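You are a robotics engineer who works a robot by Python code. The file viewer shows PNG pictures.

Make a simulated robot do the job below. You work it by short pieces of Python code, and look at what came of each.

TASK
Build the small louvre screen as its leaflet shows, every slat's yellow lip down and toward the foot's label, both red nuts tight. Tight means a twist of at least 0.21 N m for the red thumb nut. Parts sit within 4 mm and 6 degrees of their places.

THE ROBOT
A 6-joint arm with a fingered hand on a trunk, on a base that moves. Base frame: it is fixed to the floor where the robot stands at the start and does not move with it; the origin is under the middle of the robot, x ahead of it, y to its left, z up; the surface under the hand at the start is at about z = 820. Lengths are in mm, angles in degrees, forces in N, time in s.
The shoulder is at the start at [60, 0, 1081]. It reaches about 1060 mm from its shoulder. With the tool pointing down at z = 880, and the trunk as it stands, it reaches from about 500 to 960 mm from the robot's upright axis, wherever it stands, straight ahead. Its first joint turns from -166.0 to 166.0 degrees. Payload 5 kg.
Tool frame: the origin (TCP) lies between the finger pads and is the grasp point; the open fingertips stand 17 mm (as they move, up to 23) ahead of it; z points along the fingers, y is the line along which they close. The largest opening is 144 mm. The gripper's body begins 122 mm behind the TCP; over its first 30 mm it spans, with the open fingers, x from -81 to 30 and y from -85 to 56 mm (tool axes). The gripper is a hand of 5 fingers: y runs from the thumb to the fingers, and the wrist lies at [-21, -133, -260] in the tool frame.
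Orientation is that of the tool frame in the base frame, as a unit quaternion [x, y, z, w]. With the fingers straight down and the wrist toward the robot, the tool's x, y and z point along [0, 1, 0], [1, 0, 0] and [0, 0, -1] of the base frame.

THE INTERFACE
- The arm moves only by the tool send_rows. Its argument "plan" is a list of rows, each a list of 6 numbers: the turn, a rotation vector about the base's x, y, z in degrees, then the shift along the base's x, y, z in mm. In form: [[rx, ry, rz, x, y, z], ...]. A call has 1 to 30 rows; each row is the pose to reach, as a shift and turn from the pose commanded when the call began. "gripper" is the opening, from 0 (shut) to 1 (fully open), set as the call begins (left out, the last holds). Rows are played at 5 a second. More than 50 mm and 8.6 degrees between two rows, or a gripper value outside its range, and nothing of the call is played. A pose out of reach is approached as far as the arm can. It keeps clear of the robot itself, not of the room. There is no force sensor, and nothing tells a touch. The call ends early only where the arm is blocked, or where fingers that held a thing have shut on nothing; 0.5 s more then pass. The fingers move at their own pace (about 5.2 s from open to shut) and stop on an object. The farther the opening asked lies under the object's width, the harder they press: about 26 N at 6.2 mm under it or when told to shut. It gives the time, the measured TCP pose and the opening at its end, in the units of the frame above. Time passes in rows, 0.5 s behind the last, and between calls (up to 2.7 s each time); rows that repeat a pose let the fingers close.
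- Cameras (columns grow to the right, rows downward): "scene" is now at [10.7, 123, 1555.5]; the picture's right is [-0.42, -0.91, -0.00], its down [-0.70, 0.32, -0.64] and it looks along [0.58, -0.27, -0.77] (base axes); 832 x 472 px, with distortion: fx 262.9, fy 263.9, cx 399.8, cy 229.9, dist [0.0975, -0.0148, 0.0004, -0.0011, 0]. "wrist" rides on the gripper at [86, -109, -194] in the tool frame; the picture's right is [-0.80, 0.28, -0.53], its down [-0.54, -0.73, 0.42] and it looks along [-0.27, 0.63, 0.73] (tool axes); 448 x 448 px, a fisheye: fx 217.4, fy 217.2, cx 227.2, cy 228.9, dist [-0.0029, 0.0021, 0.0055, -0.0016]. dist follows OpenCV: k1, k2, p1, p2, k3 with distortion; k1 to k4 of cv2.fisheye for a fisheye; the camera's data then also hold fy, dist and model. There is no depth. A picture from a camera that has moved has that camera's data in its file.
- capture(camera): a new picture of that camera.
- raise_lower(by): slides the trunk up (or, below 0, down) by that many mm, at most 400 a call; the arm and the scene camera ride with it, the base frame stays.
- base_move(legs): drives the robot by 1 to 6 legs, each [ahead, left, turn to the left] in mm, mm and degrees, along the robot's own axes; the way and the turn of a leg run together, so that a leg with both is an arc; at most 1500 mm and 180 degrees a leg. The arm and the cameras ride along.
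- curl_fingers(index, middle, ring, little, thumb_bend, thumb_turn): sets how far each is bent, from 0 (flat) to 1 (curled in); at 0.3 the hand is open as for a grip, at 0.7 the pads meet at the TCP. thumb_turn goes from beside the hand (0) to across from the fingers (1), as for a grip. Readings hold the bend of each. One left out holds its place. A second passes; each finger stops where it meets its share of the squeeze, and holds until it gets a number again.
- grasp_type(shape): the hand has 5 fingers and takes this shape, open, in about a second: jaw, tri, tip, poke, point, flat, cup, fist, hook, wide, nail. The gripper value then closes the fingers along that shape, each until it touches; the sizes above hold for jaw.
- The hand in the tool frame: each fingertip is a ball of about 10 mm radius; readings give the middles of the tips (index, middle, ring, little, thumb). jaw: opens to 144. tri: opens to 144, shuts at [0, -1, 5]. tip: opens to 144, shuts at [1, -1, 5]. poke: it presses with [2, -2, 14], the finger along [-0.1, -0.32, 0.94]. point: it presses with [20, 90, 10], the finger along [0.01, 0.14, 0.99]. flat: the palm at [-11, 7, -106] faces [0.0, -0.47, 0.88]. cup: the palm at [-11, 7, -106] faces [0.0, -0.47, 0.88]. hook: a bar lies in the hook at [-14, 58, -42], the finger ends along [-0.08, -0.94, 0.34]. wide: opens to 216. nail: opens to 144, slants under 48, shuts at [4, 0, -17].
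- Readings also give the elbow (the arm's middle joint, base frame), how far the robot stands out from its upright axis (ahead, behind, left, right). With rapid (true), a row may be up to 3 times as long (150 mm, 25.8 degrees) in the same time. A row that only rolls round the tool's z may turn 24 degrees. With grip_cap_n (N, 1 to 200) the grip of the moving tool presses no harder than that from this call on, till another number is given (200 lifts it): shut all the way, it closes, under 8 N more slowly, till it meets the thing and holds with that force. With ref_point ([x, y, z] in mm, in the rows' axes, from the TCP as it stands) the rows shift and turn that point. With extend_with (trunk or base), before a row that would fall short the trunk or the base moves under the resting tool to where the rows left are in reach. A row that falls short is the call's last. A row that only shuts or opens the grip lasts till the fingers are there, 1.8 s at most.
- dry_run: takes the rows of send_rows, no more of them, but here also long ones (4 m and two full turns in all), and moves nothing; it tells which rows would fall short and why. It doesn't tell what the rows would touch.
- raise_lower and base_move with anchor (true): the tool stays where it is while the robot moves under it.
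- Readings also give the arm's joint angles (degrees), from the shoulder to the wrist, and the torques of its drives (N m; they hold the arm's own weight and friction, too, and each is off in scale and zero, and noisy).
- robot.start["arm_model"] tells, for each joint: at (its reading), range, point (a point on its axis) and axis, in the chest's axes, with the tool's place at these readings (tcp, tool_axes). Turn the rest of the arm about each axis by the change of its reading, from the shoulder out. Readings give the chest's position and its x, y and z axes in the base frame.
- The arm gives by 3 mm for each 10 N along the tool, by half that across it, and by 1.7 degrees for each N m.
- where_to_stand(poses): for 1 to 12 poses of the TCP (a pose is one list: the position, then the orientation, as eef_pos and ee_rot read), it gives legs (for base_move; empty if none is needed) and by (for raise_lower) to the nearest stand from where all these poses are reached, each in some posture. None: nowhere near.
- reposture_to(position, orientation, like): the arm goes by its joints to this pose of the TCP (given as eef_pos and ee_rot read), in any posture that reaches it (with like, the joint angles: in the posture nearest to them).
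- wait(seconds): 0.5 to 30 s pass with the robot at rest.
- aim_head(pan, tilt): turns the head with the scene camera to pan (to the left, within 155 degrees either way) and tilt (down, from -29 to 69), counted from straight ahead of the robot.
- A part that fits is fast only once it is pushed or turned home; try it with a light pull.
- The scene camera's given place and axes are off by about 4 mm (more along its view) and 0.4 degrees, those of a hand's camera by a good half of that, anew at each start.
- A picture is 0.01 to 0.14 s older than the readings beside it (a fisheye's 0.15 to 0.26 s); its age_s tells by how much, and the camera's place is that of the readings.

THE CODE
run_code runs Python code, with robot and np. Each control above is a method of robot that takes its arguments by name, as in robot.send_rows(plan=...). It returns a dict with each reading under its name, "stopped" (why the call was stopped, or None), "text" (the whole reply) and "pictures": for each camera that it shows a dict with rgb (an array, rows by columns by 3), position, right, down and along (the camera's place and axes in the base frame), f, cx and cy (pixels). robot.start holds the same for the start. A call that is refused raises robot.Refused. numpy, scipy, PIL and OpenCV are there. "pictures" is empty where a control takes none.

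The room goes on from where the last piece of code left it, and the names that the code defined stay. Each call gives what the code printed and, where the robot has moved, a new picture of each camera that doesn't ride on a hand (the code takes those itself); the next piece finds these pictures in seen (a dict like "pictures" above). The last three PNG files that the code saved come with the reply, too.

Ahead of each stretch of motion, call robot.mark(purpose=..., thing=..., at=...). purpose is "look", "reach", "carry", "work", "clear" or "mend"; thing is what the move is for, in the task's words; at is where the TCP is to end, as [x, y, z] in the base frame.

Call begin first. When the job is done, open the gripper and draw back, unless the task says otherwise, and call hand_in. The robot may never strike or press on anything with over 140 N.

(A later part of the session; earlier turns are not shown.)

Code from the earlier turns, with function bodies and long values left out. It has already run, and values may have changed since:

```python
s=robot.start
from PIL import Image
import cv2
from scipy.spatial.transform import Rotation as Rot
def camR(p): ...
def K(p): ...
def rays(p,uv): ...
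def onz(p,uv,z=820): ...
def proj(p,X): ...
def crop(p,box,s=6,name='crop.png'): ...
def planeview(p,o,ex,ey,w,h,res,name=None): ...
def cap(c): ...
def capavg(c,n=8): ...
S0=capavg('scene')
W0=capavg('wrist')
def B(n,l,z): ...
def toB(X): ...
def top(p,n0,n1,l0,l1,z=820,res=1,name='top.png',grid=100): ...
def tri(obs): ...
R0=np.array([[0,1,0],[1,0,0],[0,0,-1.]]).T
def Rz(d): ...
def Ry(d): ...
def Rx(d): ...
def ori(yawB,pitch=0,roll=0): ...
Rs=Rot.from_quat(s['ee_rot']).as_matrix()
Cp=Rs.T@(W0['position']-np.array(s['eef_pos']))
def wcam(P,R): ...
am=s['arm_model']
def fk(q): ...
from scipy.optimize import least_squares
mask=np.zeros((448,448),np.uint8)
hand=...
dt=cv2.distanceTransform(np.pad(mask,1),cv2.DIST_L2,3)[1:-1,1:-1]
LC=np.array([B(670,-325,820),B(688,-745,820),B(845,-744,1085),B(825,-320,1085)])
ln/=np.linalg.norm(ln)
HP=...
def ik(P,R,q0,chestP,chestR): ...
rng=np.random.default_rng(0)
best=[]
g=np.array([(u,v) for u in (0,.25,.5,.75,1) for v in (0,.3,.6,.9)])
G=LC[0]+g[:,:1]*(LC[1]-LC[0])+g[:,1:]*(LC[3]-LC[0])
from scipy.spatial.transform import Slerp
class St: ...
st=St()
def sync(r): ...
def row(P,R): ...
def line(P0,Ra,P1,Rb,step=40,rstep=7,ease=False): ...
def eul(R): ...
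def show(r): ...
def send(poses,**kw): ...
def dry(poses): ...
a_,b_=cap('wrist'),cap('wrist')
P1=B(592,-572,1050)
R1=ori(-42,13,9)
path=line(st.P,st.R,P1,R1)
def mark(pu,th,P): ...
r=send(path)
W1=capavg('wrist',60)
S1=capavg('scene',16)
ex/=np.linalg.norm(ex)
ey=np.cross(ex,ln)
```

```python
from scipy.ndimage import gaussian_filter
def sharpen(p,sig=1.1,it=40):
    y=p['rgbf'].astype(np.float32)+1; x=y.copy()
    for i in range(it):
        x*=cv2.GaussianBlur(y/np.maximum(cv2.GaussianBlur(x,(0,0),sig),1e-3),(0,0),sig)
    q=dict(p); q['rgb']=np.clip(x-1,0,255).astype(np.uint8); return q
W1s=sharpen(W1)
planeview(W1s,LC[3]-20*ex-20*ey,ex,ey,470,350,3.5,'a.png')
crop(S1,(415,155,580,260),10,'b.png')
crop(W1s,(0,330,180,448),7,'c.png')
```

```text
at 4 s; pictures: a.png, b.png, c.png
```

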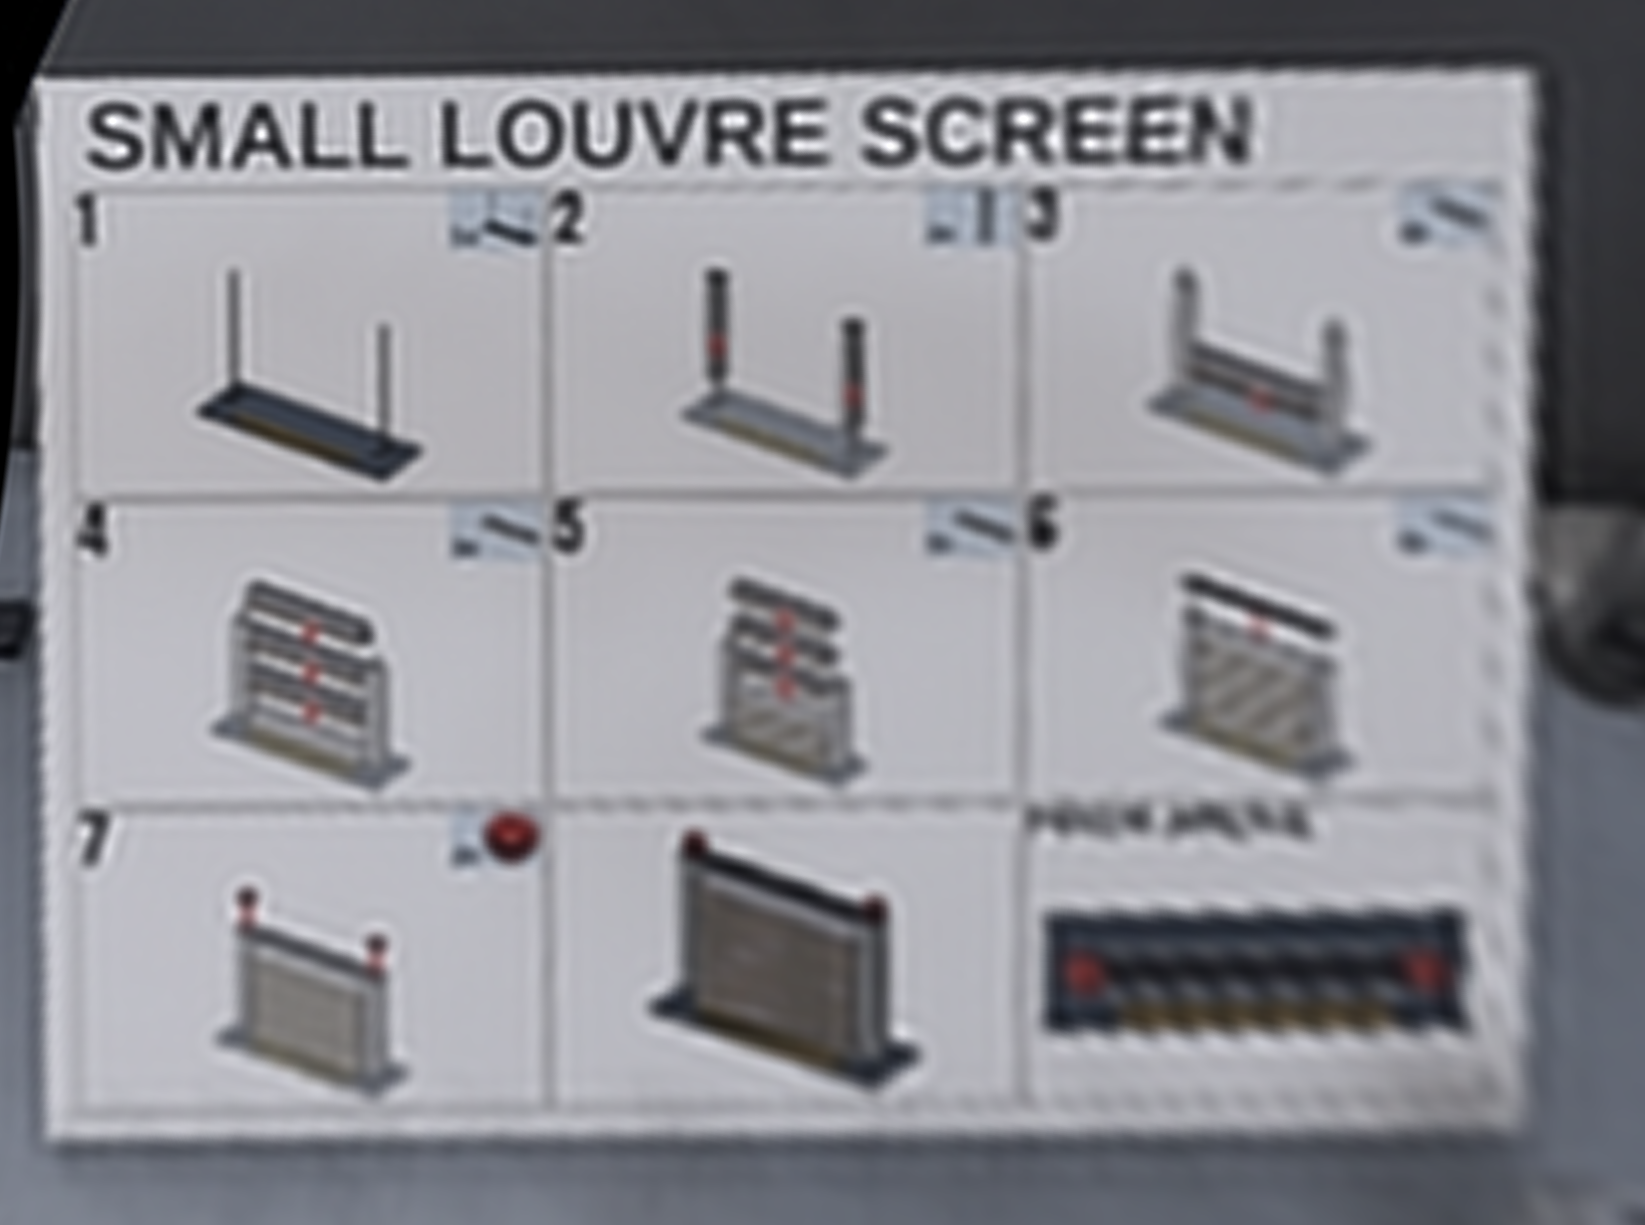

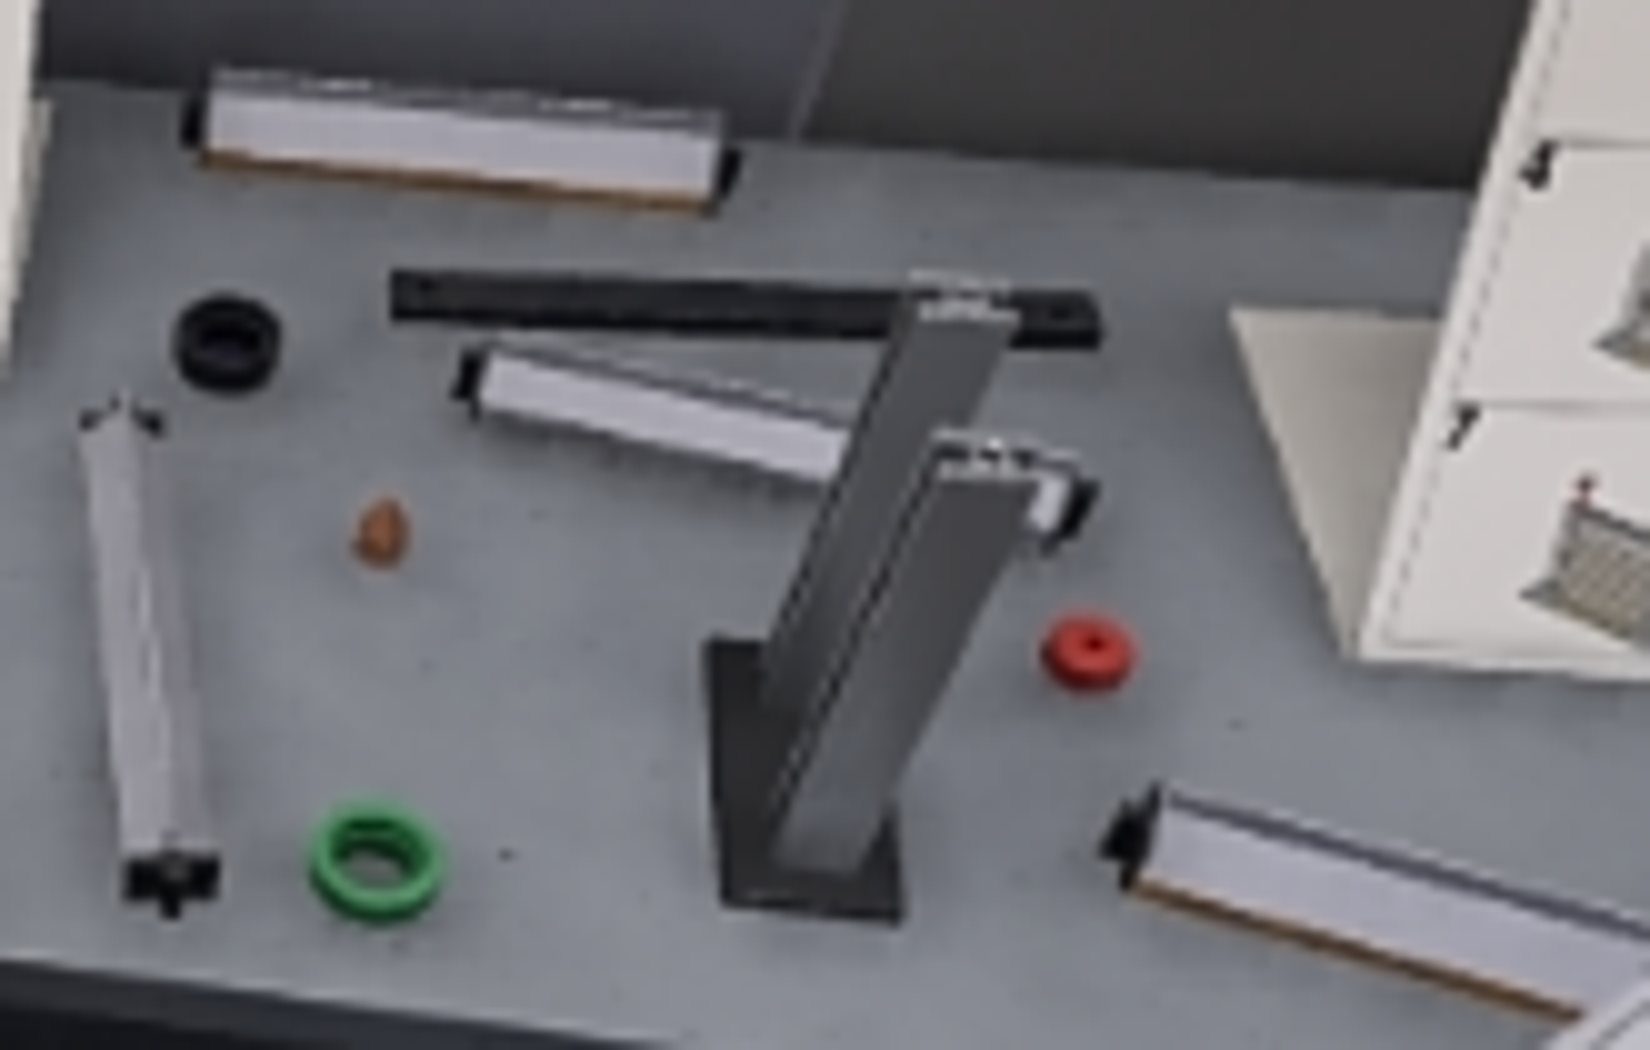

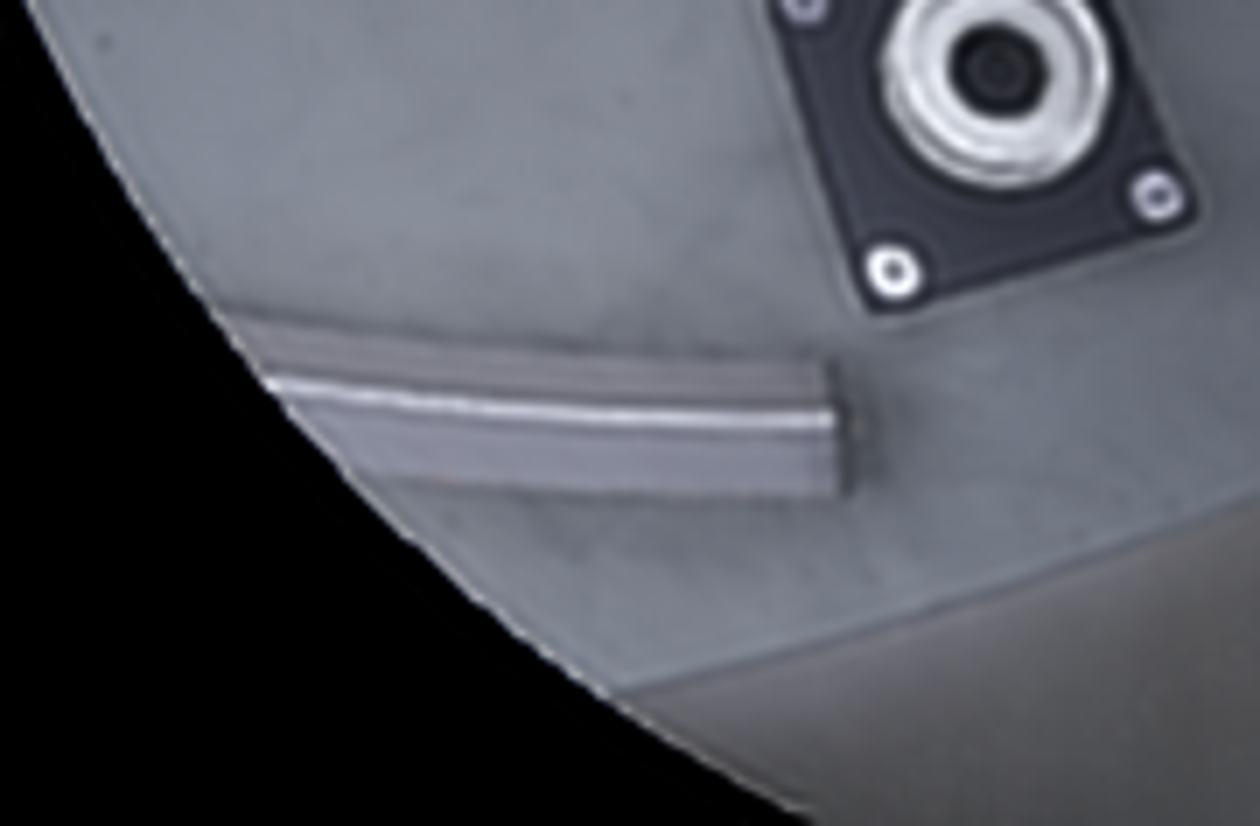

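```python
print(r['text'])
def chest(r): return np.array(r['chest position'],float),np.array(r['chest axes'],float).T
for rr,W in((s,W0),(r,W1)):
    cp,cr=chest(rr); p,R,pts=fk(rr['joint angles']); Pf=cp+cr@p; Rf=cr@R
    Pe=np.array(rr['eef_pos']); Re=Rot.from_quat(rr['ee_rot']).as_matrix()
    print('fk',Pf,'eef',Pe,'drot',Rot.from_matrix(Rf@Re.T).as_rotvec(degrees=True))
    print(' cam in fk',Rf.T@(W['position']-Pf),Rot.from_matrix(Rf.T@camR(W)).as_rotvec(degrees=True))
    print(' cam in ee',Re.T@(W['position']-Pe),Rot.from_matrix(Re.T@camR(W)).as_rotvec(degrees=True))
print(st.P, S0['position'],S1['position'],S0['along'],S1['along'])
print(robot.capture(camera='wrist').keys())
print('chest outline',onz(S1,[(345,381),(445,325),(360,470),(545,470)],815))
print('wall foot',toB(onz(S1,[(110,224),(190,233),(255,240)],0)))
print('leg foot',toB(onz(S1,[(311,310)],0)))
```

```text
time_s: 3.9
eef_pos: [170.8, -803.8, 1048.7]
ee_rot: [0.982, 0.131, 0.091, 0.1]
width: 143.7
shape: jaw
bend: [0.3, 0.3, 0.3, 0.3, 0.3, 0.97]
fingertips: [[9.3, 81.1, 4.9], [-15.9, 81.5, 6.0], [-39.2, 82.9, -0.3], [-61.3, 80.4, -26.1], [0.5, -83.0, 3.1]]
joint angles: [89.4, 34.7, 0.0, 72.1, 27.7, 34.9, -45.3]
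joint torques: [-0.71, -36.56, 0.6, -17.88, 1.28, -1.52, -0.09]
elbow: [64.4, -235.5, 1350.7]
joints allow a turn about the tool's z of: [10.0, -50.0]
trunk travel left (down, up): [-490.0, 100.0]
robot x, y, heading: [-0.0, 2.0, -0.1]
stands out: [319.0, 319.0, 319.0, 910.0]
chest position: [-0.7, -2.0, 1080.8]
chest axes: [[1.0, 0.0, 0.0003], [0.0, 1.0, 0.0017], [-0.0003, -0.0017, 1.0]]
head pan, tilt: [-24.7, 50.3]
fk [ 396.96 -321.33 1105.42] eef [ 398.5 -322.  1105. ] drot [-0.03  0.23  0.01]
 cam in fk [  85.25 -109.27 -193.79] [-35.05  46.02 142.26]
 cam in ee [  86.   -110.05 -194.61] [-35.    45.71 142.29]
fk [ 171.02 -804.85 1049.74] eef [ 170.8 -803.8 1048.7] drot [-0.05 -0.02 -0.07]
 cam in fk [  87.29 -108.87 -193.45] [-35.19  45.96 142.27]
 cam in ee [  87.5  -107.74 -194.08] [-35.25  46.04 142.3 ]
[ 173.74 -804.65 1050.  ] [  10.7  123.  1555.5] [   9.9  120.9 1555.7] [ 0.58 -0.27 -0.77] [ 0.58 -0.27 -0.77]
dict_keys(['stopped', 'text', 'taken', 'pictures'])
chest outline [[ 192.36  184.59  815.  ]
 [ 203.86 -105.53  815.  ]
 [  33.72  198.92  815.  ]
 [-116.05 -139.13  815.  ]]
wall foot [[ 939.73 2383.42    0.  ]
 [ 945.77 1808.25    0.  ]
 [ 954.21 1335.38   -0.  ]]
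leg foot [[509.76 743.63   0.  ]]
at 4 s; pictures: none, as the robot has not moved
```

```python
IDX=[0,1,3,4,5,6]
AX=np.array([am['axis'][i] for i in IDX]); AX/=np.linalg.norm(AX,axis=1)[:,None]
PT=np.array([am['point'][i] for i in IDX]); AT=np.array([am['at'][i] for i in IDX]); RG=np.array([am['range'][i] for i in IDX])
TC=np.array(am['tcp']); TA=np.array(am['tool_axes']).T
SK=[np.array([[0,-a[2],a[1]],[a[2],0,-a[0]],[-a[1],a[0],0]]) for a in AX]; SK2=[k@k for k in SK]
def fk6(q):
    R=np.eye(3); t=np.zeros(3); pts=[]; axs=[]
    for i in range(6):
        pts.append(R@PT[i]+t); axs.append(R@AX[i])
        an=np.radians(q[i]-AT[i]); Ri=np.eye(3)+np.sin(an)*SK[i]+(1-np.cos(an))*SK2[i]
        t=t+R@(PT[i]-Ri@PT[i]); R=R@Ri
    return R@TC+t,R@TA,np.array(pts),np.array(axs)
def ik6(P,R,q0,ch):
    Pc=ch[1].T@(P-ch[0]); Rc=ch[1].T@R; q=np.array(q0,float)
    for it in range(40):
        p,Rr,pts,axs=fk6(q)
        e=np.r_[Pc-p,200*cv2.Rodrigues(Rc@Rr.T)[0][:,0]]
        if np.linalg.norm(e)<.05: break
        J=np.vstack([np.cross(axs,p-pts).T,200*axs.T])
        d=np.degrees(np.linalg.solve(J.T@J+4*np.eye(6),J.T@e)); m=np.abs(d).max()
        q+=d*min(1,15/m)
    return q,np.linalg.norm(e)
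def stance(n,l,h=0,dz=0): return B(n,l,1081+dz),Rz(h-33.8)
def follow(path,q,ch):
    qs=[];es=[]
    for P,R in path:
        q,e=ik6(P,R,q,ch); qs.append(q); es.append(e)
    qs=np.array(qs); mar=np.minimum(qs-RG[:,0],RG[:,1]-qs).min()
    return qs,max(es),mar
def qnow(): return np.array(st.r['joint angles'])[IDX]
for dz in (0,100):
  for (d,z) in ((600,855),(600,1045),(500,1045)):
    ch=stance(0,0,0,dz); print('dz',dz,'d',d,'z',z)
    q0,_=ik6(B(d,0,z),ori(0),[0,10,100,40,60,-40],ch)
    out=[]
    for sg in (-1,1):
        ys=np.arange(0,241,10)*sg; q=q0
        for y in ys:
            q,e=ik6(B(d,0,z),ori(y),q,ch)
            if y%40==0: out.append((y,*q,e))
    print(np.array(sorted(set(out))).round(0).astype(int))
```

```text
dz 0 d 600 z 855
[[-240   10   43   80  238  -99   71    0]
 [-200    2   50   69  231 -119   56    0]
 [-160   -6   48   73  211 -118   27    0]
 [-120  -12   39   89  182  -97   -7    0]
 [ -80  -14   27  108  153  -68  -38    0]
 [ -40   -9   17  124  123  -35  -65    0]
 [   0    3   14  128   61    2  -65    0]
 [  40   13   21  118   52   38 -114    0]
 [  80   14   32   99   24   71 -140    0]
 [ 120   10   43   80   -3   99 -170    0]
 [ 160    2   50   69  -30  119 -205    0]
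 [ 200   -6   48   73  -48  118 -232    0]
 [ 240  -12   39   89  -56   97 -246    0]]
dz 0 d 600 z 1045
[[-240   10   33   70  -17  127  185    0]
 [-200    2   41   57  -59  161  128    0]
 [-160   -6   38   61  -78  158   96    0]
 [-120  -12   27   79  -70  124   90    0]
 [ -80  -14   13   99  -65   90   80    0]
 [ -40   -9    0  114  -53   55   57    0]
 [   0    3   -4  118   -5   34  -14    0]
 [  40   13    5  108   24   58  -90    0]
 [  80   14   19   90   10   92 -132    0]
 [ 120   10   33   70  -17  127 -175    0]
 [ 160    2   41   57  -59  161 -232    0]
 [ 200   -6   38   61  -78  158 -264    0]
 [ 240  -12   27   79  -70  124 -270    0]]
dz 0 d 500 z 1045
[[-240   11   16   94  -13  118  186    0]
 [-200    3   22   85  -41  137  145    0]
 [-160   -7   21   88  -60  137  115    0]
 [-120  -14   11  100  -65  118   99    0]
 [ -80  -18   -2  116  -65   90   84    0]
 [ -40  -12  -16  129  -54   57   58    0]
 [   0    4  -20  133   -4   35  -16    0]
 [  40   16  -10  124   24   60  -94    0]
 [  80   17    4  109   11   90 -137    0]
 [ 120   11   16   94  -13  118 -174    0]
 [ 160    3   22   85  -41  137 -215    0]
 [ 200   -7   21   88  -60  137 -245    0]
 [ 240  -14   11  100  -65  118 -261    0]]
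dz 100 d 600 z 855
[[-240   10   53   80  362   89 -170    0]
 [-200    2   59   68  336  107 -200    0]
 [-160   -6   57   72  318  106 -225    0]
 [-120  -12   49   88  307   86 -237    0]
 [ -80  -14   39  108  293   59 -242    0]
 [ -40   -9   31  123  262   31 -235    0]
 [   0    3   29  127  168   15 -178    0]
 [  40   13   34  117   73   34 -135    0]
 [  80   14   43   99   32   62 -146    0]
 [ 120   10   53   80    2   89 -170    0]
 [ 160    2   59   68  -24  107 -200    0]
 [ 200   -6   57   72  -42  106 -225    0]
 [ 240  -12   49   88  -53   86 -237    0]]
dz 100 d 600 z 1045
[[-240   10   37   77   -8  111  189    0]
 [-200    2   44   66  -38  134  148    0]
 [-160   -6   42   70  -57  132  118    0]
 [-120  -12   32   86  -61  108  104    0]
 [ -80  -14   19  105  -63   78   93    0]
 [ -40   -9    7  121  -61   43   75    0]
 [   0    3    4  125    3   17  -14    0]
 [  40   13   12  115   37   46 -100    0]
 [  80   14   25   97   18   80 -136    0]
 [ 120   10   37   77   -8  111 -171    0]
 [ 160    2   44   66  -38  134 -212    0]
 [ 200   -6   42   70  -57  132 -242    0]
 [ 240  -12   32   86  -61  108 -256    0]]
dz 100 d 500 z 1045
[[-240   11   22  101   -5  102  188    0]
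 [-200    3   28   92  -29  118  156    0]
 [-160   -7   26   95  -47  117  129    0]
 [-120  -14   18  107  -57  101  113    0]
 [ -80  -18    5  123  -63   76   99    0]
 [ -40  -12   -8  137  -63   43   79    0]
 [   0    4  -12  141    6   16  -17    0]
 [  40   16   -2  132   39   46 -106    0]
 [  80   17   11  116   20   77 -141    0]
 [ 120   11   22  101   -5  102 -172    0]
 [ 160    3   28   92  -29  118 -204    0]
 [ 200   -7   26   95  -47  117 -231    0]
 [ 240  -14   18  107  -57  101 -247    0]]
at 4 s; pictures: none, as the robot has not moved
```

```python
def segd(a,b,c,d,n=40):
    t=np.linspace(0,1,n)[:,None]; P=a+(b-a)*t
    u=np.clip((P-c)@(d-c)/max((d-c)@(d-c),1e-9),0,1)[:,None]
    return np.linalg.norm(P-(c+(d-c)*u),axis=1).min()
def caps(q,ch):
    p,R,pts,axs=fk6(q); f=lambda x: ch[0]+ch[1]@x
    return [(f(pts[1]),f(pts[2]),60),(f(pts[2]-70*axs[2]),f(pts[2]+70*axs[2]),65),(f(pts[2]),f(pts[3]),55),(f(pts[3]),f(pts[4]),48),(f(pts[4]),f(pts[5]),48),(f(pts[5]),f(p+R@np.array([-25,25,-110])),45)]
def vis(q,ch,X):
    c=ch[0]+ch[1]@np.array([12,135,475])
    return min(segd(c,X,a,b)-r for a,b,r in caps(q,ch))
for dz in (0,-100,-200):
  for (n,l,h) in ((0,150,0),(0,150,20),(50,200,0),(50,200,34),(0,300,0),(0,300,34),(100,200,34),(100,100,34),(-50,400,0)):
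    ch=stance(n,l,h,dz); o=[]
    for nm,P,R,X in (('post',B(615,-130,1005),ori(0),None),('postup',B(615,-130,1230),ori(0),None),('rodL',B(545,688,1230),ori(0),B(545,688,1040)),('rodR',B(545,436,1230),ori(0),B(545,436,1040)),('slL',B(545,562,1065),ori(0),B(545,688,1020)),('slR',B(545,562,1065),ori(0),B(545,436,1020)),('low',B(545,562,860),ori(0),None),('G',B(545,-345,855),ori(-14),None)):
        d=ch[1].T@(P-ch[0]); az=-np.degrees(np.arctan2(d[1],d[0]-190))
        q,e=ik6(P,R,[az,10,90,0,50,0],ch)
        o.append('%s e%d el%d w%d'%(nm,e,q[2],q[4])+('' if X is None else ' v%d'%vis(q,ch,X)))
    print(dz,n,l,h,' | '.join(o))
```

```text
0 0 150 0 post e0 el100 w43 | postup e0 el73 w76 | rodL e0 el38 w100 v-13 | rodR e0 el89 w74 v37 | slL e0 el94 w59 v17 | slR e0 el94 w59 v-13 | low e0 el105 w37 | G e0 el89 w36
0 0 150 20 post e0 el97 w45 | postup e0 el69 w78 | rodL e0 el45 w96 v-22 | rodR e0 el90 w73 v12 | slL e0 el96 w57 v3 | slR e0 el96 w57 v-38 | low e0 el107 w35 | G e0 el85 w38
0 50 200 0 post e0 el101 w48 | postup e0 el74 w80 | rodL e0 el64 w91 v3 | rodR e0 el100 w73 v52 | slL e0 el107 w57 v35 | slR e0 el107 w57 v-8 | low e0 el119 w35 | G e0 el85 w42
0 50 200 34 post e0 el95 w51 | postup e0 el67 w83 | rodL e0 el69 w88 v-30 | rodR e0 el101 w71 v25 | slL e0 el110 w54 v9 | slR e0 el110 w54 v-27 | low e0 el122 w31 | G e0 el76 w45
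0 0 300 0 post e0 el77 w57 | postup e0 el42 w93 | rodL e0 el75 w81 v11 | rodR e0 el100 w67 v58 | slL e0 el112 w48 v45 | slR e0 el112 w48 v2 | low e0 el124 w24 | G e0 el50 w56
0 0 300 34 post e0 el68 w61 | postup e0 el14 w107 | rodL e0 el79 w78 v-25 | rodR e0 el100 w65 v-6 | slL e0 el114 w45 v1 | slR e0 el114 w45 v-34 | low e0 el126 w21 | G e0 el28 w66
0 100 200 34 post e0 el102 w52 | postup e0 el75 w83 | rodL e0 el76 w89 v-17 | rodR e0 el107 w74 v43 | slL e0 el116 w57 v30 | slR e0 el116 w57 v0 | low e0 el128 w34 | G e0 el82 w46
0 100 100 34 post e0 el115 w44 | postup e0 el89 w76 | rodL e0 el52 w100 v-31 | rodR e0 el98 w79 v34 | slL e0 el102 w64 v4 | slR e0 el102 w64 v-37 | low e0 el113 w42 | G e0 el103 w37
0 -50 400 0 post e0 el37 w75 | postup e57 el12 w102 | rodL e0 el81 w73 v12 | rodR e0 el95 w64 v16 | slL e0 el112 w40 v31 | slR e0 el112 w40 v3 | low e0 el124 w14 | G e65 el23 w66
-100 0 150 0 post e0 el91 w57 | postup e0 el49 w96 | rodL e37 el13 w119 v-26 | rodR e0 el69 w91 v28 | slL e0 el82 w73 v31 | slR e0 el82 w73 v-16 | low e0 el101 w47 | G e0 el86 w45
-100 0 150 20 post e0 el88 w58 | postup e0 el44 w99 | rodL e27 el13 w119 v-18 | rodR e0 el71 w90 v6 | slL e0 el84 w71 v18 | slR e0 el84 w71 v-17 | low e0 el104 w45 | G e0 el81 w48
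-100 50 200 0 post e0 el92 w61 | postup e0 el51 w99 | rodL e0 el34 w114 v-11 | rodR e0 el81 w90 v52 | slL e0 el96 w71 v42 | slR e0 el96 w71 v-6 | low e0 el115 w44 | G e0 el82 w51
-100 50 200 34 post e0 el86 w63 | postup e0 el40 w104 | rodL e0 el44 w108 v-23 | rodR e0 el83 w88 v15 | slL e0 el99 w68 v25 | slR e0 el99 w68 v-6 | low e0 el118 w41 | G e0 el73 w55
-100 0 300 0 post e0 el67 w70 | postup e30 el16 w113 | rodL e0 el52 w100 v9 | rodR e0 el81 w84 v46 | slL e0 el101 w62 v59 | slR e0 el101 w62 v5 | low e0 el120 w34 | G e0 el44 w66
-100 0 300 34 post e0 el57 w75 | postup e52 el13 w113 | rodL e0 el57 w97 v-25 | rodR e0 el81 w83 v-11 | slL e0 el102 w60 v16 | slR e0 el102 w60 v-11 | low e0 el122 w30 | G e2 el5 w85
-100 100 200 34 post e0 el93 w64 | postup e0 el52 w102 | rodL e0 el53 w108 v-17 | rodR e0 el89 w90 v45 | slL e0 el104 w71 v46 | slR e0 el104 w71 v3 | low e0 el124 w43 | G e0 el79 w55
-100 100 100 34 post e0 el106 w57 | postup e0 el70 w93 | rodL e14 el22 w122 v-17 | rodR e0 el79 w96 v24 | slL e0 el90 w77 v19 | slR e0 el90 w77 v-16 | low e0 el110 w51 | G e0 el100 w46
-100 -50 400 0 post e10 el24 w89 | postup e107 el6 w111 | rodL e0 el60 w92 v7 | rodR e0 el76 w82 v10 | slL e0 el101 w56 v46 | slR e0 el101 w56 v12 | low e0 el120 w25 | G e75 el16 w77
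-200 0 150 0 post e0 el77 w72 | postup e30 el10 w125 | rodL e102 el8 w125 v-25 | rodR e0 el35 w118 v11 | slL e0 el64 w89 v35 | slR e0 el64 w89 v-23 | low e0 el94 w58 | G e0 el78 w57
-200 0 150 20 post e0 el74 w73 | postup e38 el10 w124 | rodL e93 el8 w126 v-17 | rodR e0 el39 w115 v-6 | slL e0 el67 w87 v27 | slR e0 el67 w87 v-17 | low e0 el97 w57 | G e0 el73 w60
-200 50 200 0 post e0 el79 w76 | postup e25 el17 w125 | rodL e56 el16 w126 v-18 | rodR e0 el55 w111 v37 | slL e0 el80 w86 v44 | slR e0 el80 w86 v-5 | low e0 el108 w56 | G e0 el74 w63
-200 50 200 34 post e0 el72 w78 | postup e43 el15 w123 | rodL e42 el17 w127 v-13 | rodR e0 el57 w109 v-4 | slL e0 el83 w84 v30 | slR e0 el83 w84 v-4 | low e0 el111 w53 | G e0 el64 w67
-200 0 300 0 post e0 el49 w87 | postup e88 el8 w121 | rodL e26 el16 w127 v-5 | rodR e0 el55 w105 v22 | slL e0 el85 w78 v60 | slR e0 el85 w78 v7 | low e0 el113 w47 | G e0 el27 w83
-200 0 300 34 post e0 el33 w95 | postup e108 el6 w120 | rodL e17 el15 w128 v-8 | rodR e0 el55 w104 v-22 | slL e0 el86 w76 v24 | slR e0 el86 w76 v-7 | low e0 el114 w44 | G e24 el21 w85
-200 100 200 34 post e0 el79 w79 | postup e21 el23 w123 | rodL e25 el24 w128 v-8 | rodR e0 el64 w110 v18 | slL e0 el89 w86 v49 | slR e0 el89 w86 v1 | low e0 el116 w56 | G e0 el71 w67
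-200 100 100 34 post e0 el93 w72 | postup e0 el36 w119 | rodL e79 el14 w127 v-21 | rodR e0 el52 w117 v1 | slL e0 el74 w93 v27 | slR e0 el74 w93 v-12 | low e0 el102 w63 | G e0 el93 w57
-200 -50 400 0 post e50 el14 w101 | postup e159 el2 w116 | rodL e12 el14 w126 v6 | rodR e0 el48 w105 v-2 | slL e0 el85 w73 v49 | slR e0 el85 w73 v12 | low e0 el113 w40 | G e94 el9 w86
at 4 s; pictures: none, as the robot has not moved
```

```python
def leg_to(n,l,h):
    x,y,hd=st.r['robot x, y, heading']; d=(Rz(-hd)@(B(n,l,0)-np.array([x,y,0])))[:2]; th=np.radians(h-33.8-hd)
    V=np.eye(2) if abs(th)<1e-4 else np.array([[np.sin(th),-(1-np.cos(th))],[1-np.cos(th),np.sin(th)]])/th
    w=np.linalg.solve(V,d); 
    Pend=B(n,l,0)+Rz(np.degrees(th))@(st.P-np.array([x,y,0]))
    return [float(w[0]),float(w[1]),float(np.degrees(th))],Pend
lg,Pe=leg_to(60,280,0); print(lg,toB(Pe))
mark('reach','post',Pe)
r=robot.base_move(legs=[lg]); sync(r); show(r); print(r['text']); print(toB(r['chest position']))
S2=capavg('scene',24); W2=capavg('wrist',30)
top(S2,400,1000,-800,900,res=1.1,name='a.png'); crop(S2,(130,100,400,330),6,'b.png'); crop(W2,(0,0,448,448),2,'c.png');
```

```text
[141.19638744923222, 252.2946257361954, -33.699999999999996] [ 235.15 -526.35 1050.  ]
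t 6.2 stop None | B [ 235.8 -524.2 1050.3] ypr [-75.6  12.8   9. ] | err [0. 0. 0.] [0. 0. 0.] w 143.7
   q [89.4, 34.6, 0.0, 72.0, 27.6, 34.9, -45.2] tau [-0.81, -36.13, 0.1, -17.67, 1.17, -1.5, -0.02]
time_s: 6.2
eef_pos: [-95.7, -566.8, 1050.3]
ee_rot: [0.978, -0.158, 0.058, 0.123]
width: 143.7
shape: jaw
bend: [0.3, 0.3, 0.3, 0.3, 0.3, 0.97]
fingertips: [[9.3, 81.1, 4.9], [-15.9, 81.5, 6.0], [-39.2, 82.9, -0.3], [-61.3, 80.4, -26.1], [0.5, -83.0, 3.1]]
joint angles: [89.4, 34.6, 0.0, 72.0, 27.6, 34.9, -45.2]
joint torques: [-0.81, -36.13, 0.1, -17.67, 1.17, -1.5, -0.02]
elbow: [130.9, -29.1, 1350.0]
trunk travel left (down, up): [-490.0, 100.0]
robot x, y, heading: [210.9, 200.7, -33.8]
stands out: [319.0, 319.0, 319.0, 909.0]
chest position: [204.4, 198.4, 1080.3]
chest axes: [[0.8333, -0.5529, 0.0003], [0.5529, 0.8333, 0.0016], [-0.0011, -0.0012, 1.0]]
head pan, tilt: [-24.7, 50.3]
[  59.48  278.57 1080.3 ]
at 6 s; pictures: scene, a.png, b.png, c.png
```

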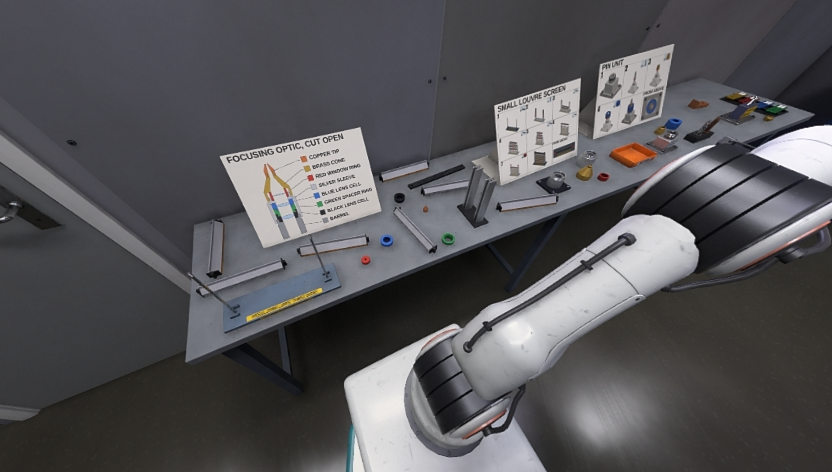

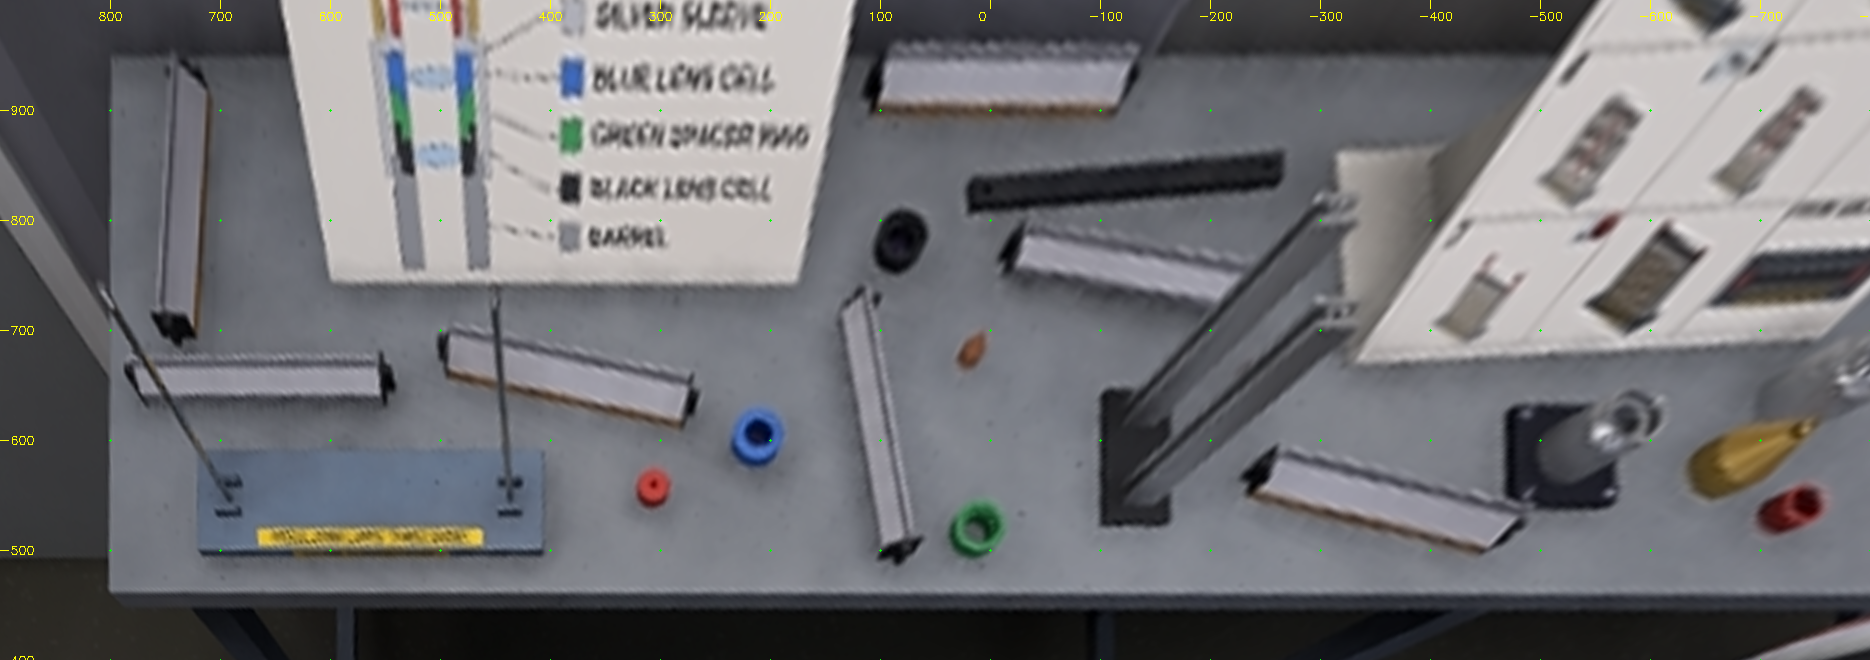

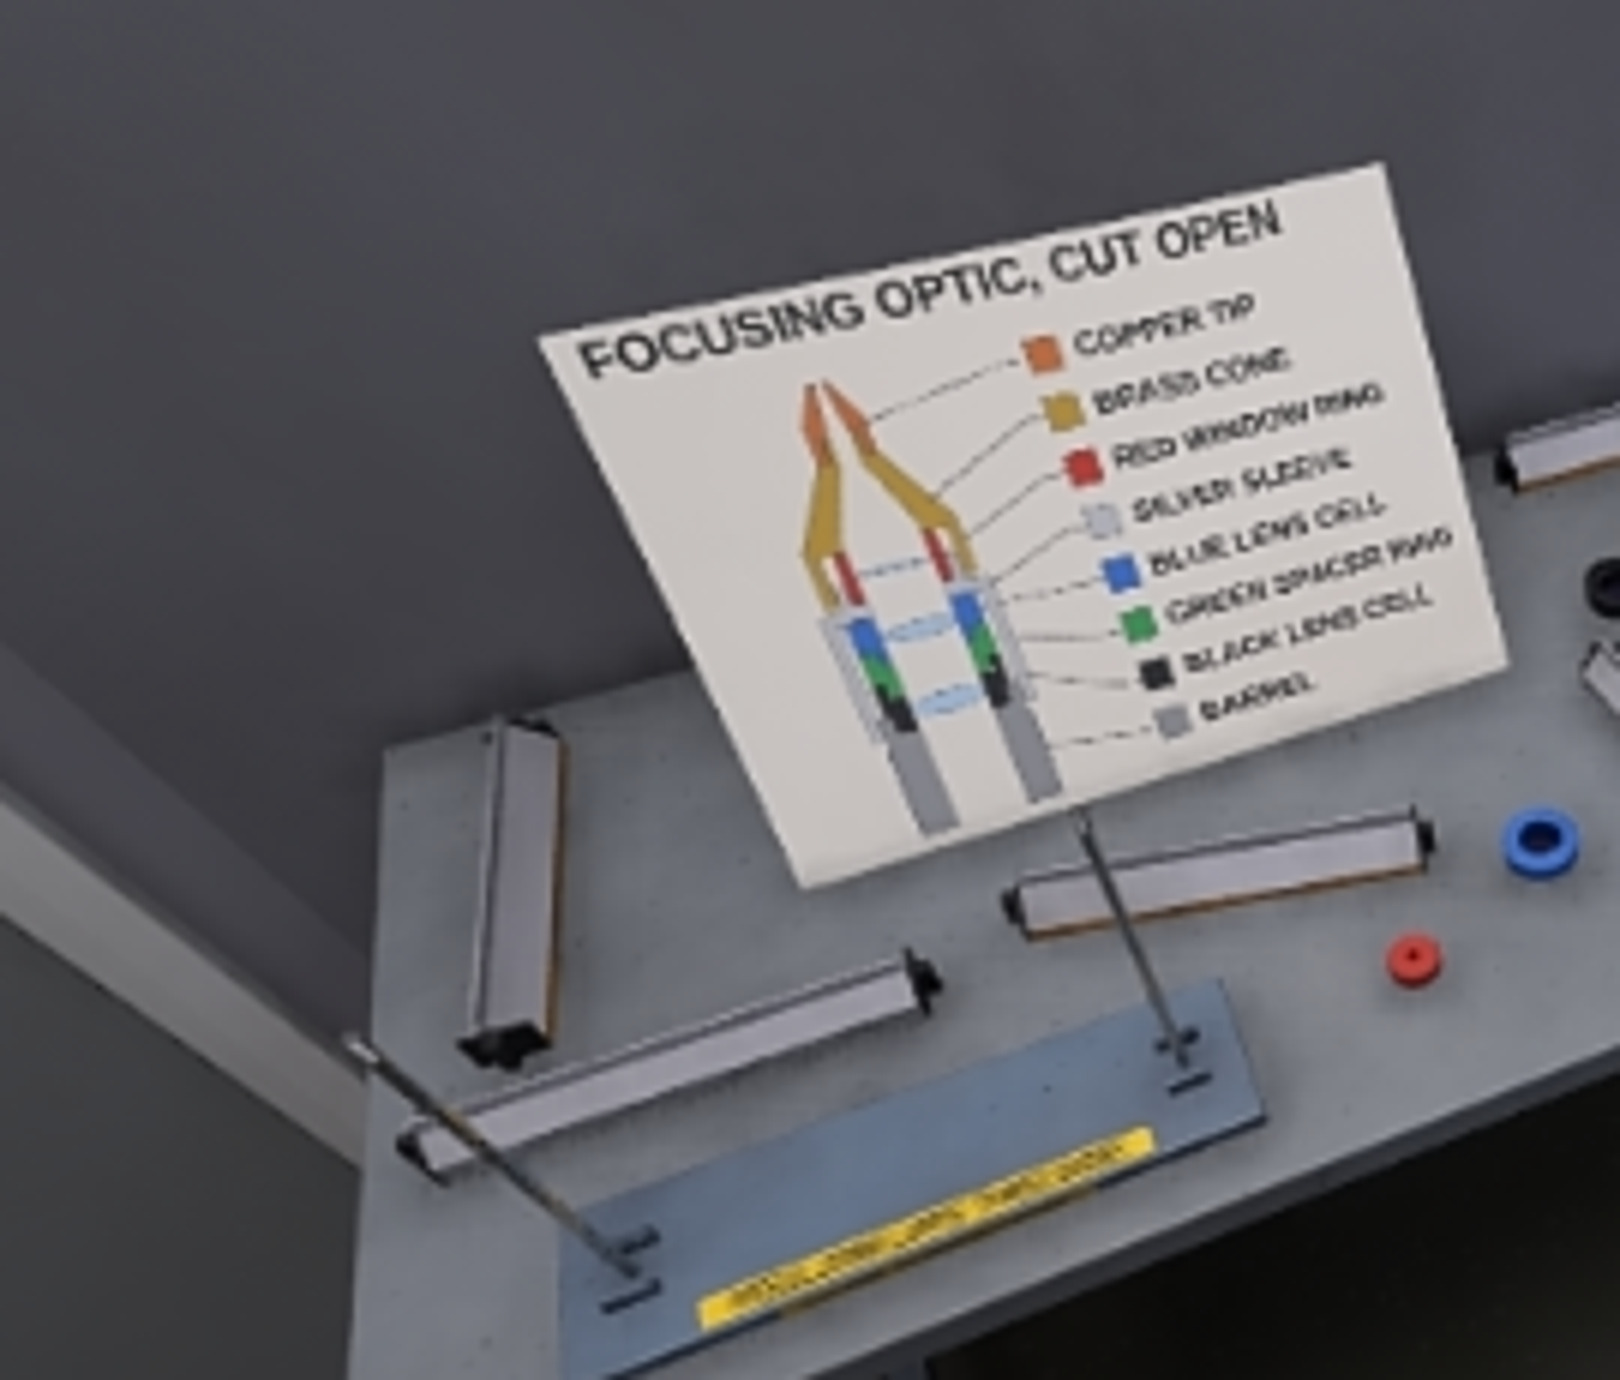

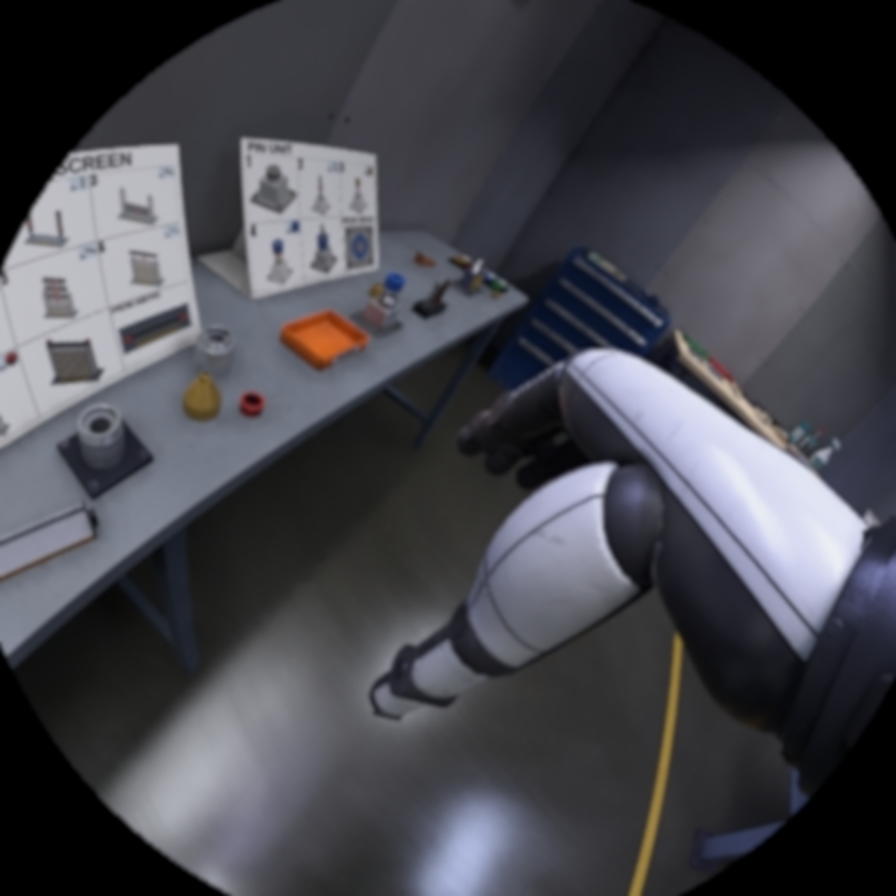

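```python
def zoom(p,box,s=10,pts=None,lines=None,tick=10):
    x0,y0,x1,y1=[int(v) for v in box]
    M=np.array([[1/s,0,x0],[0,1/s,y0]])
    im=cv2.warpAffine(p['rgb'],M,(int((x1-x0)*s),int((y1-y0)*s)),flags=cv2.INTER_CUBIC|cv2.WARP_INVERSE_MAP)
    f=lambda q: tuple(int(round(v)) for v in (np.array(q)-[x0,y0])*s*16)
    if tick:
        for x in range(-(-x0//tick)*tick,x1,tick): cv2.line(im,(int((x-x0)*s),0),(int((x-x0)*s),7),(255,255,0),1); cv2.putText(im,str(x),(int((x-x0)*s)-12,20),0,.4,(255,255,0),1)
        for y in range(-(-y0//tick)*tick,y1,tick): cv2.line(im,(0,int((y-y0)*s)),(7,int((y-y0)*s)),(255,255,0),1); cv2.putText(im,str(y),(9,int((y-y0)*s)+4),0,.4,(255,255,0),1)
    if pts is not None:
        for q in proj(p,pts): cv2.circle(im,f(q),32,(0,255,0),-1,cv2.LINE_AA,4)
    if lines is not None:
        for ln_ in lines:
            a,b=ln_[:2]; col=ln_[2] if len(ln_)>2 else (0,255,0)
            q=proj(p,np.linspace(a,b,12))
            for i in range(11): cv2.line(im,f(q[i]),f(q[i+1]),col,1,cv2.LINE_AA,4)
    return im
def save(name,*ims):
    h=max(i.shape[0] for i in ims)
    Image.fromarray(np.hstack([np.pad(i,((0,h-i.shape[0]),(0,4),(0,0))) for i in ims])).save(name)
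def box(c,R,sx,sy,z0,z1,col=(0,255,0)):
    C=[c+R@np.array([a*sx/2,b*sy/2,z]) for z in (z0,z1) for a,b in ((-1,-1),(1,-1),(1,1),(-1,1))]
    return [(C[i],C[j],col) for i,j in ((0,1),(1,2),(2,3),(3,0),(4,5),(5,6),(6,7),(7,4),(0,4),(1,5),(2,6),(3,7))]
RB=Rz(-33.8)
save('a.png',zoom(S1,(480,175,530,252),12),zoom(S2,(450,158,505,235),12))
```

```text
at 6 s; pictures: a.png
```

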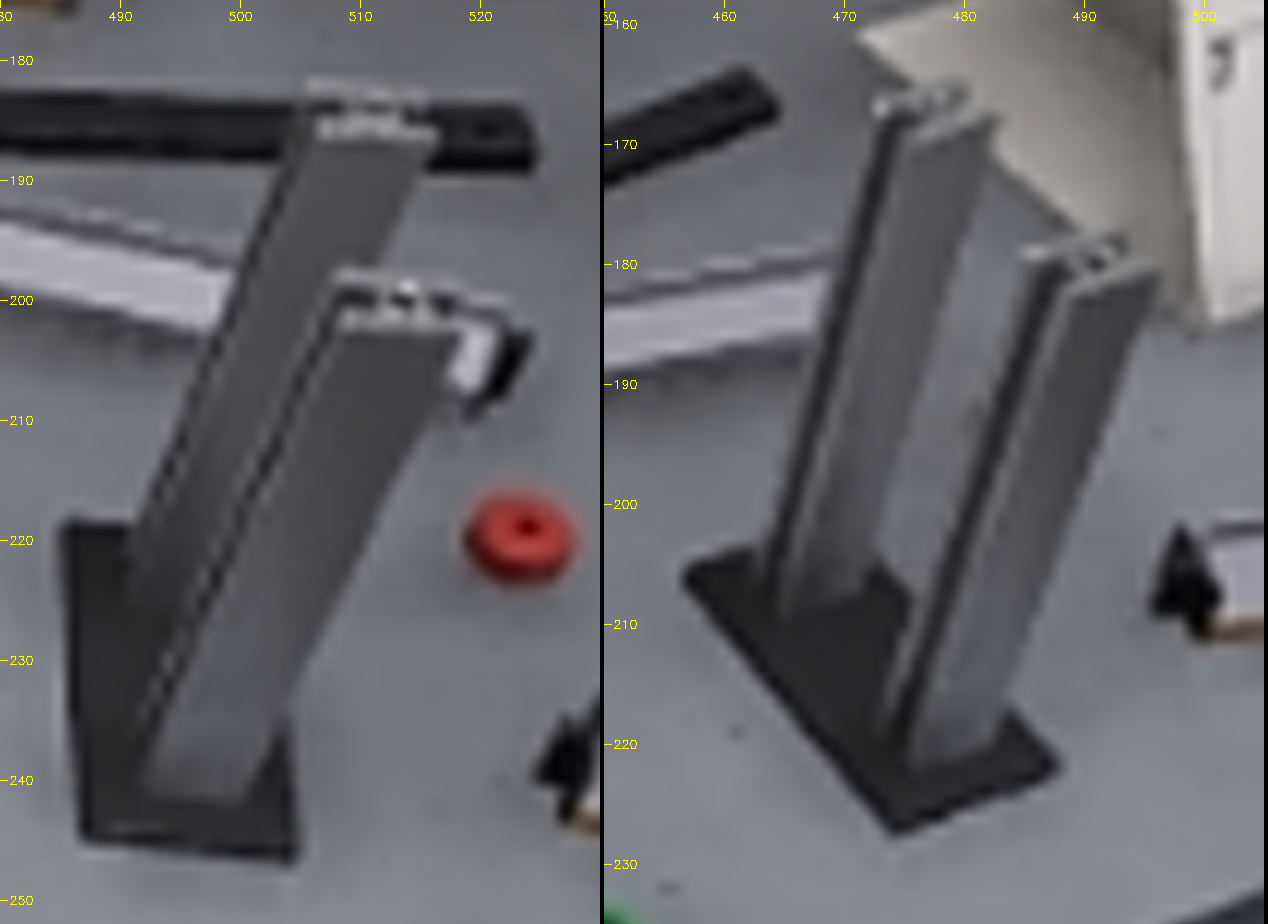

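```python
def z1(x,y): return (480+x/12,175+y/12)
def z2(x,y): return (450+(x-604)/12,158+y/12)
for nm,a_,b_ in (('near top',(397,303),(1092,263)),('far top',(371,110),(936,111)),('near FL top',(342,325),(1062,296)),('near FR top',(463,335),(1163,270)),('near FL bot',(142,797),(910,770)),('near FR bot',(242,806),(990,745)),('hold FL',(80,840),(898,837)),('hold FR',(298,864),(1062,770))):
    X,e=tri([(S1,z1(*a_)),(S2,z2(*b_))]); print(nm,toB(X),e)
save('a.png',zoom(S1,(238,158,285,222),10),zoom(S2,(180,262,248,326),10))
save('b.png',zoom(S1,(315,168,355,232),10),zoom(S2,(300,228,345,292),10))
```

```text
near top [ 546.9  -128.51 1011.94] [array([-0.17,  0.08]), array([ 0.11, -0.13])]
far top [ 616.91 -128.82 1012.49] [array([-0.22,  0.17]), array([ 0.12, -0.22])]
near FL top [ 542.14 -116.89 1008.15] [array([-0.09, -0.07]), array([0.1 , 0.03])]
near FR top [ 535.54 -141.48 1013.8 ] [array([-0.22,  0.16]), array([ 0.12, -0.21])]
near FL bot [ 540.89 -118.95  821.86] [array([-0.06, -0.16]), array([0.12, 0.12])]
near FR bot [ 537.64 -144.6   825.99] [array([-0.18,  0.07]), array([ 0.12, -0.13])]
hold FL [ 520.33 -100.09  823.02] [array([-0.18,  0.09]), array([ 0.11, -0.14])]
hold FR [ 520.47 -158.62  825.03] [array([-0.14, -0.01]), array([ 0.12, -0.04])]
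at 6 s; pictures: a.png, b.png
```

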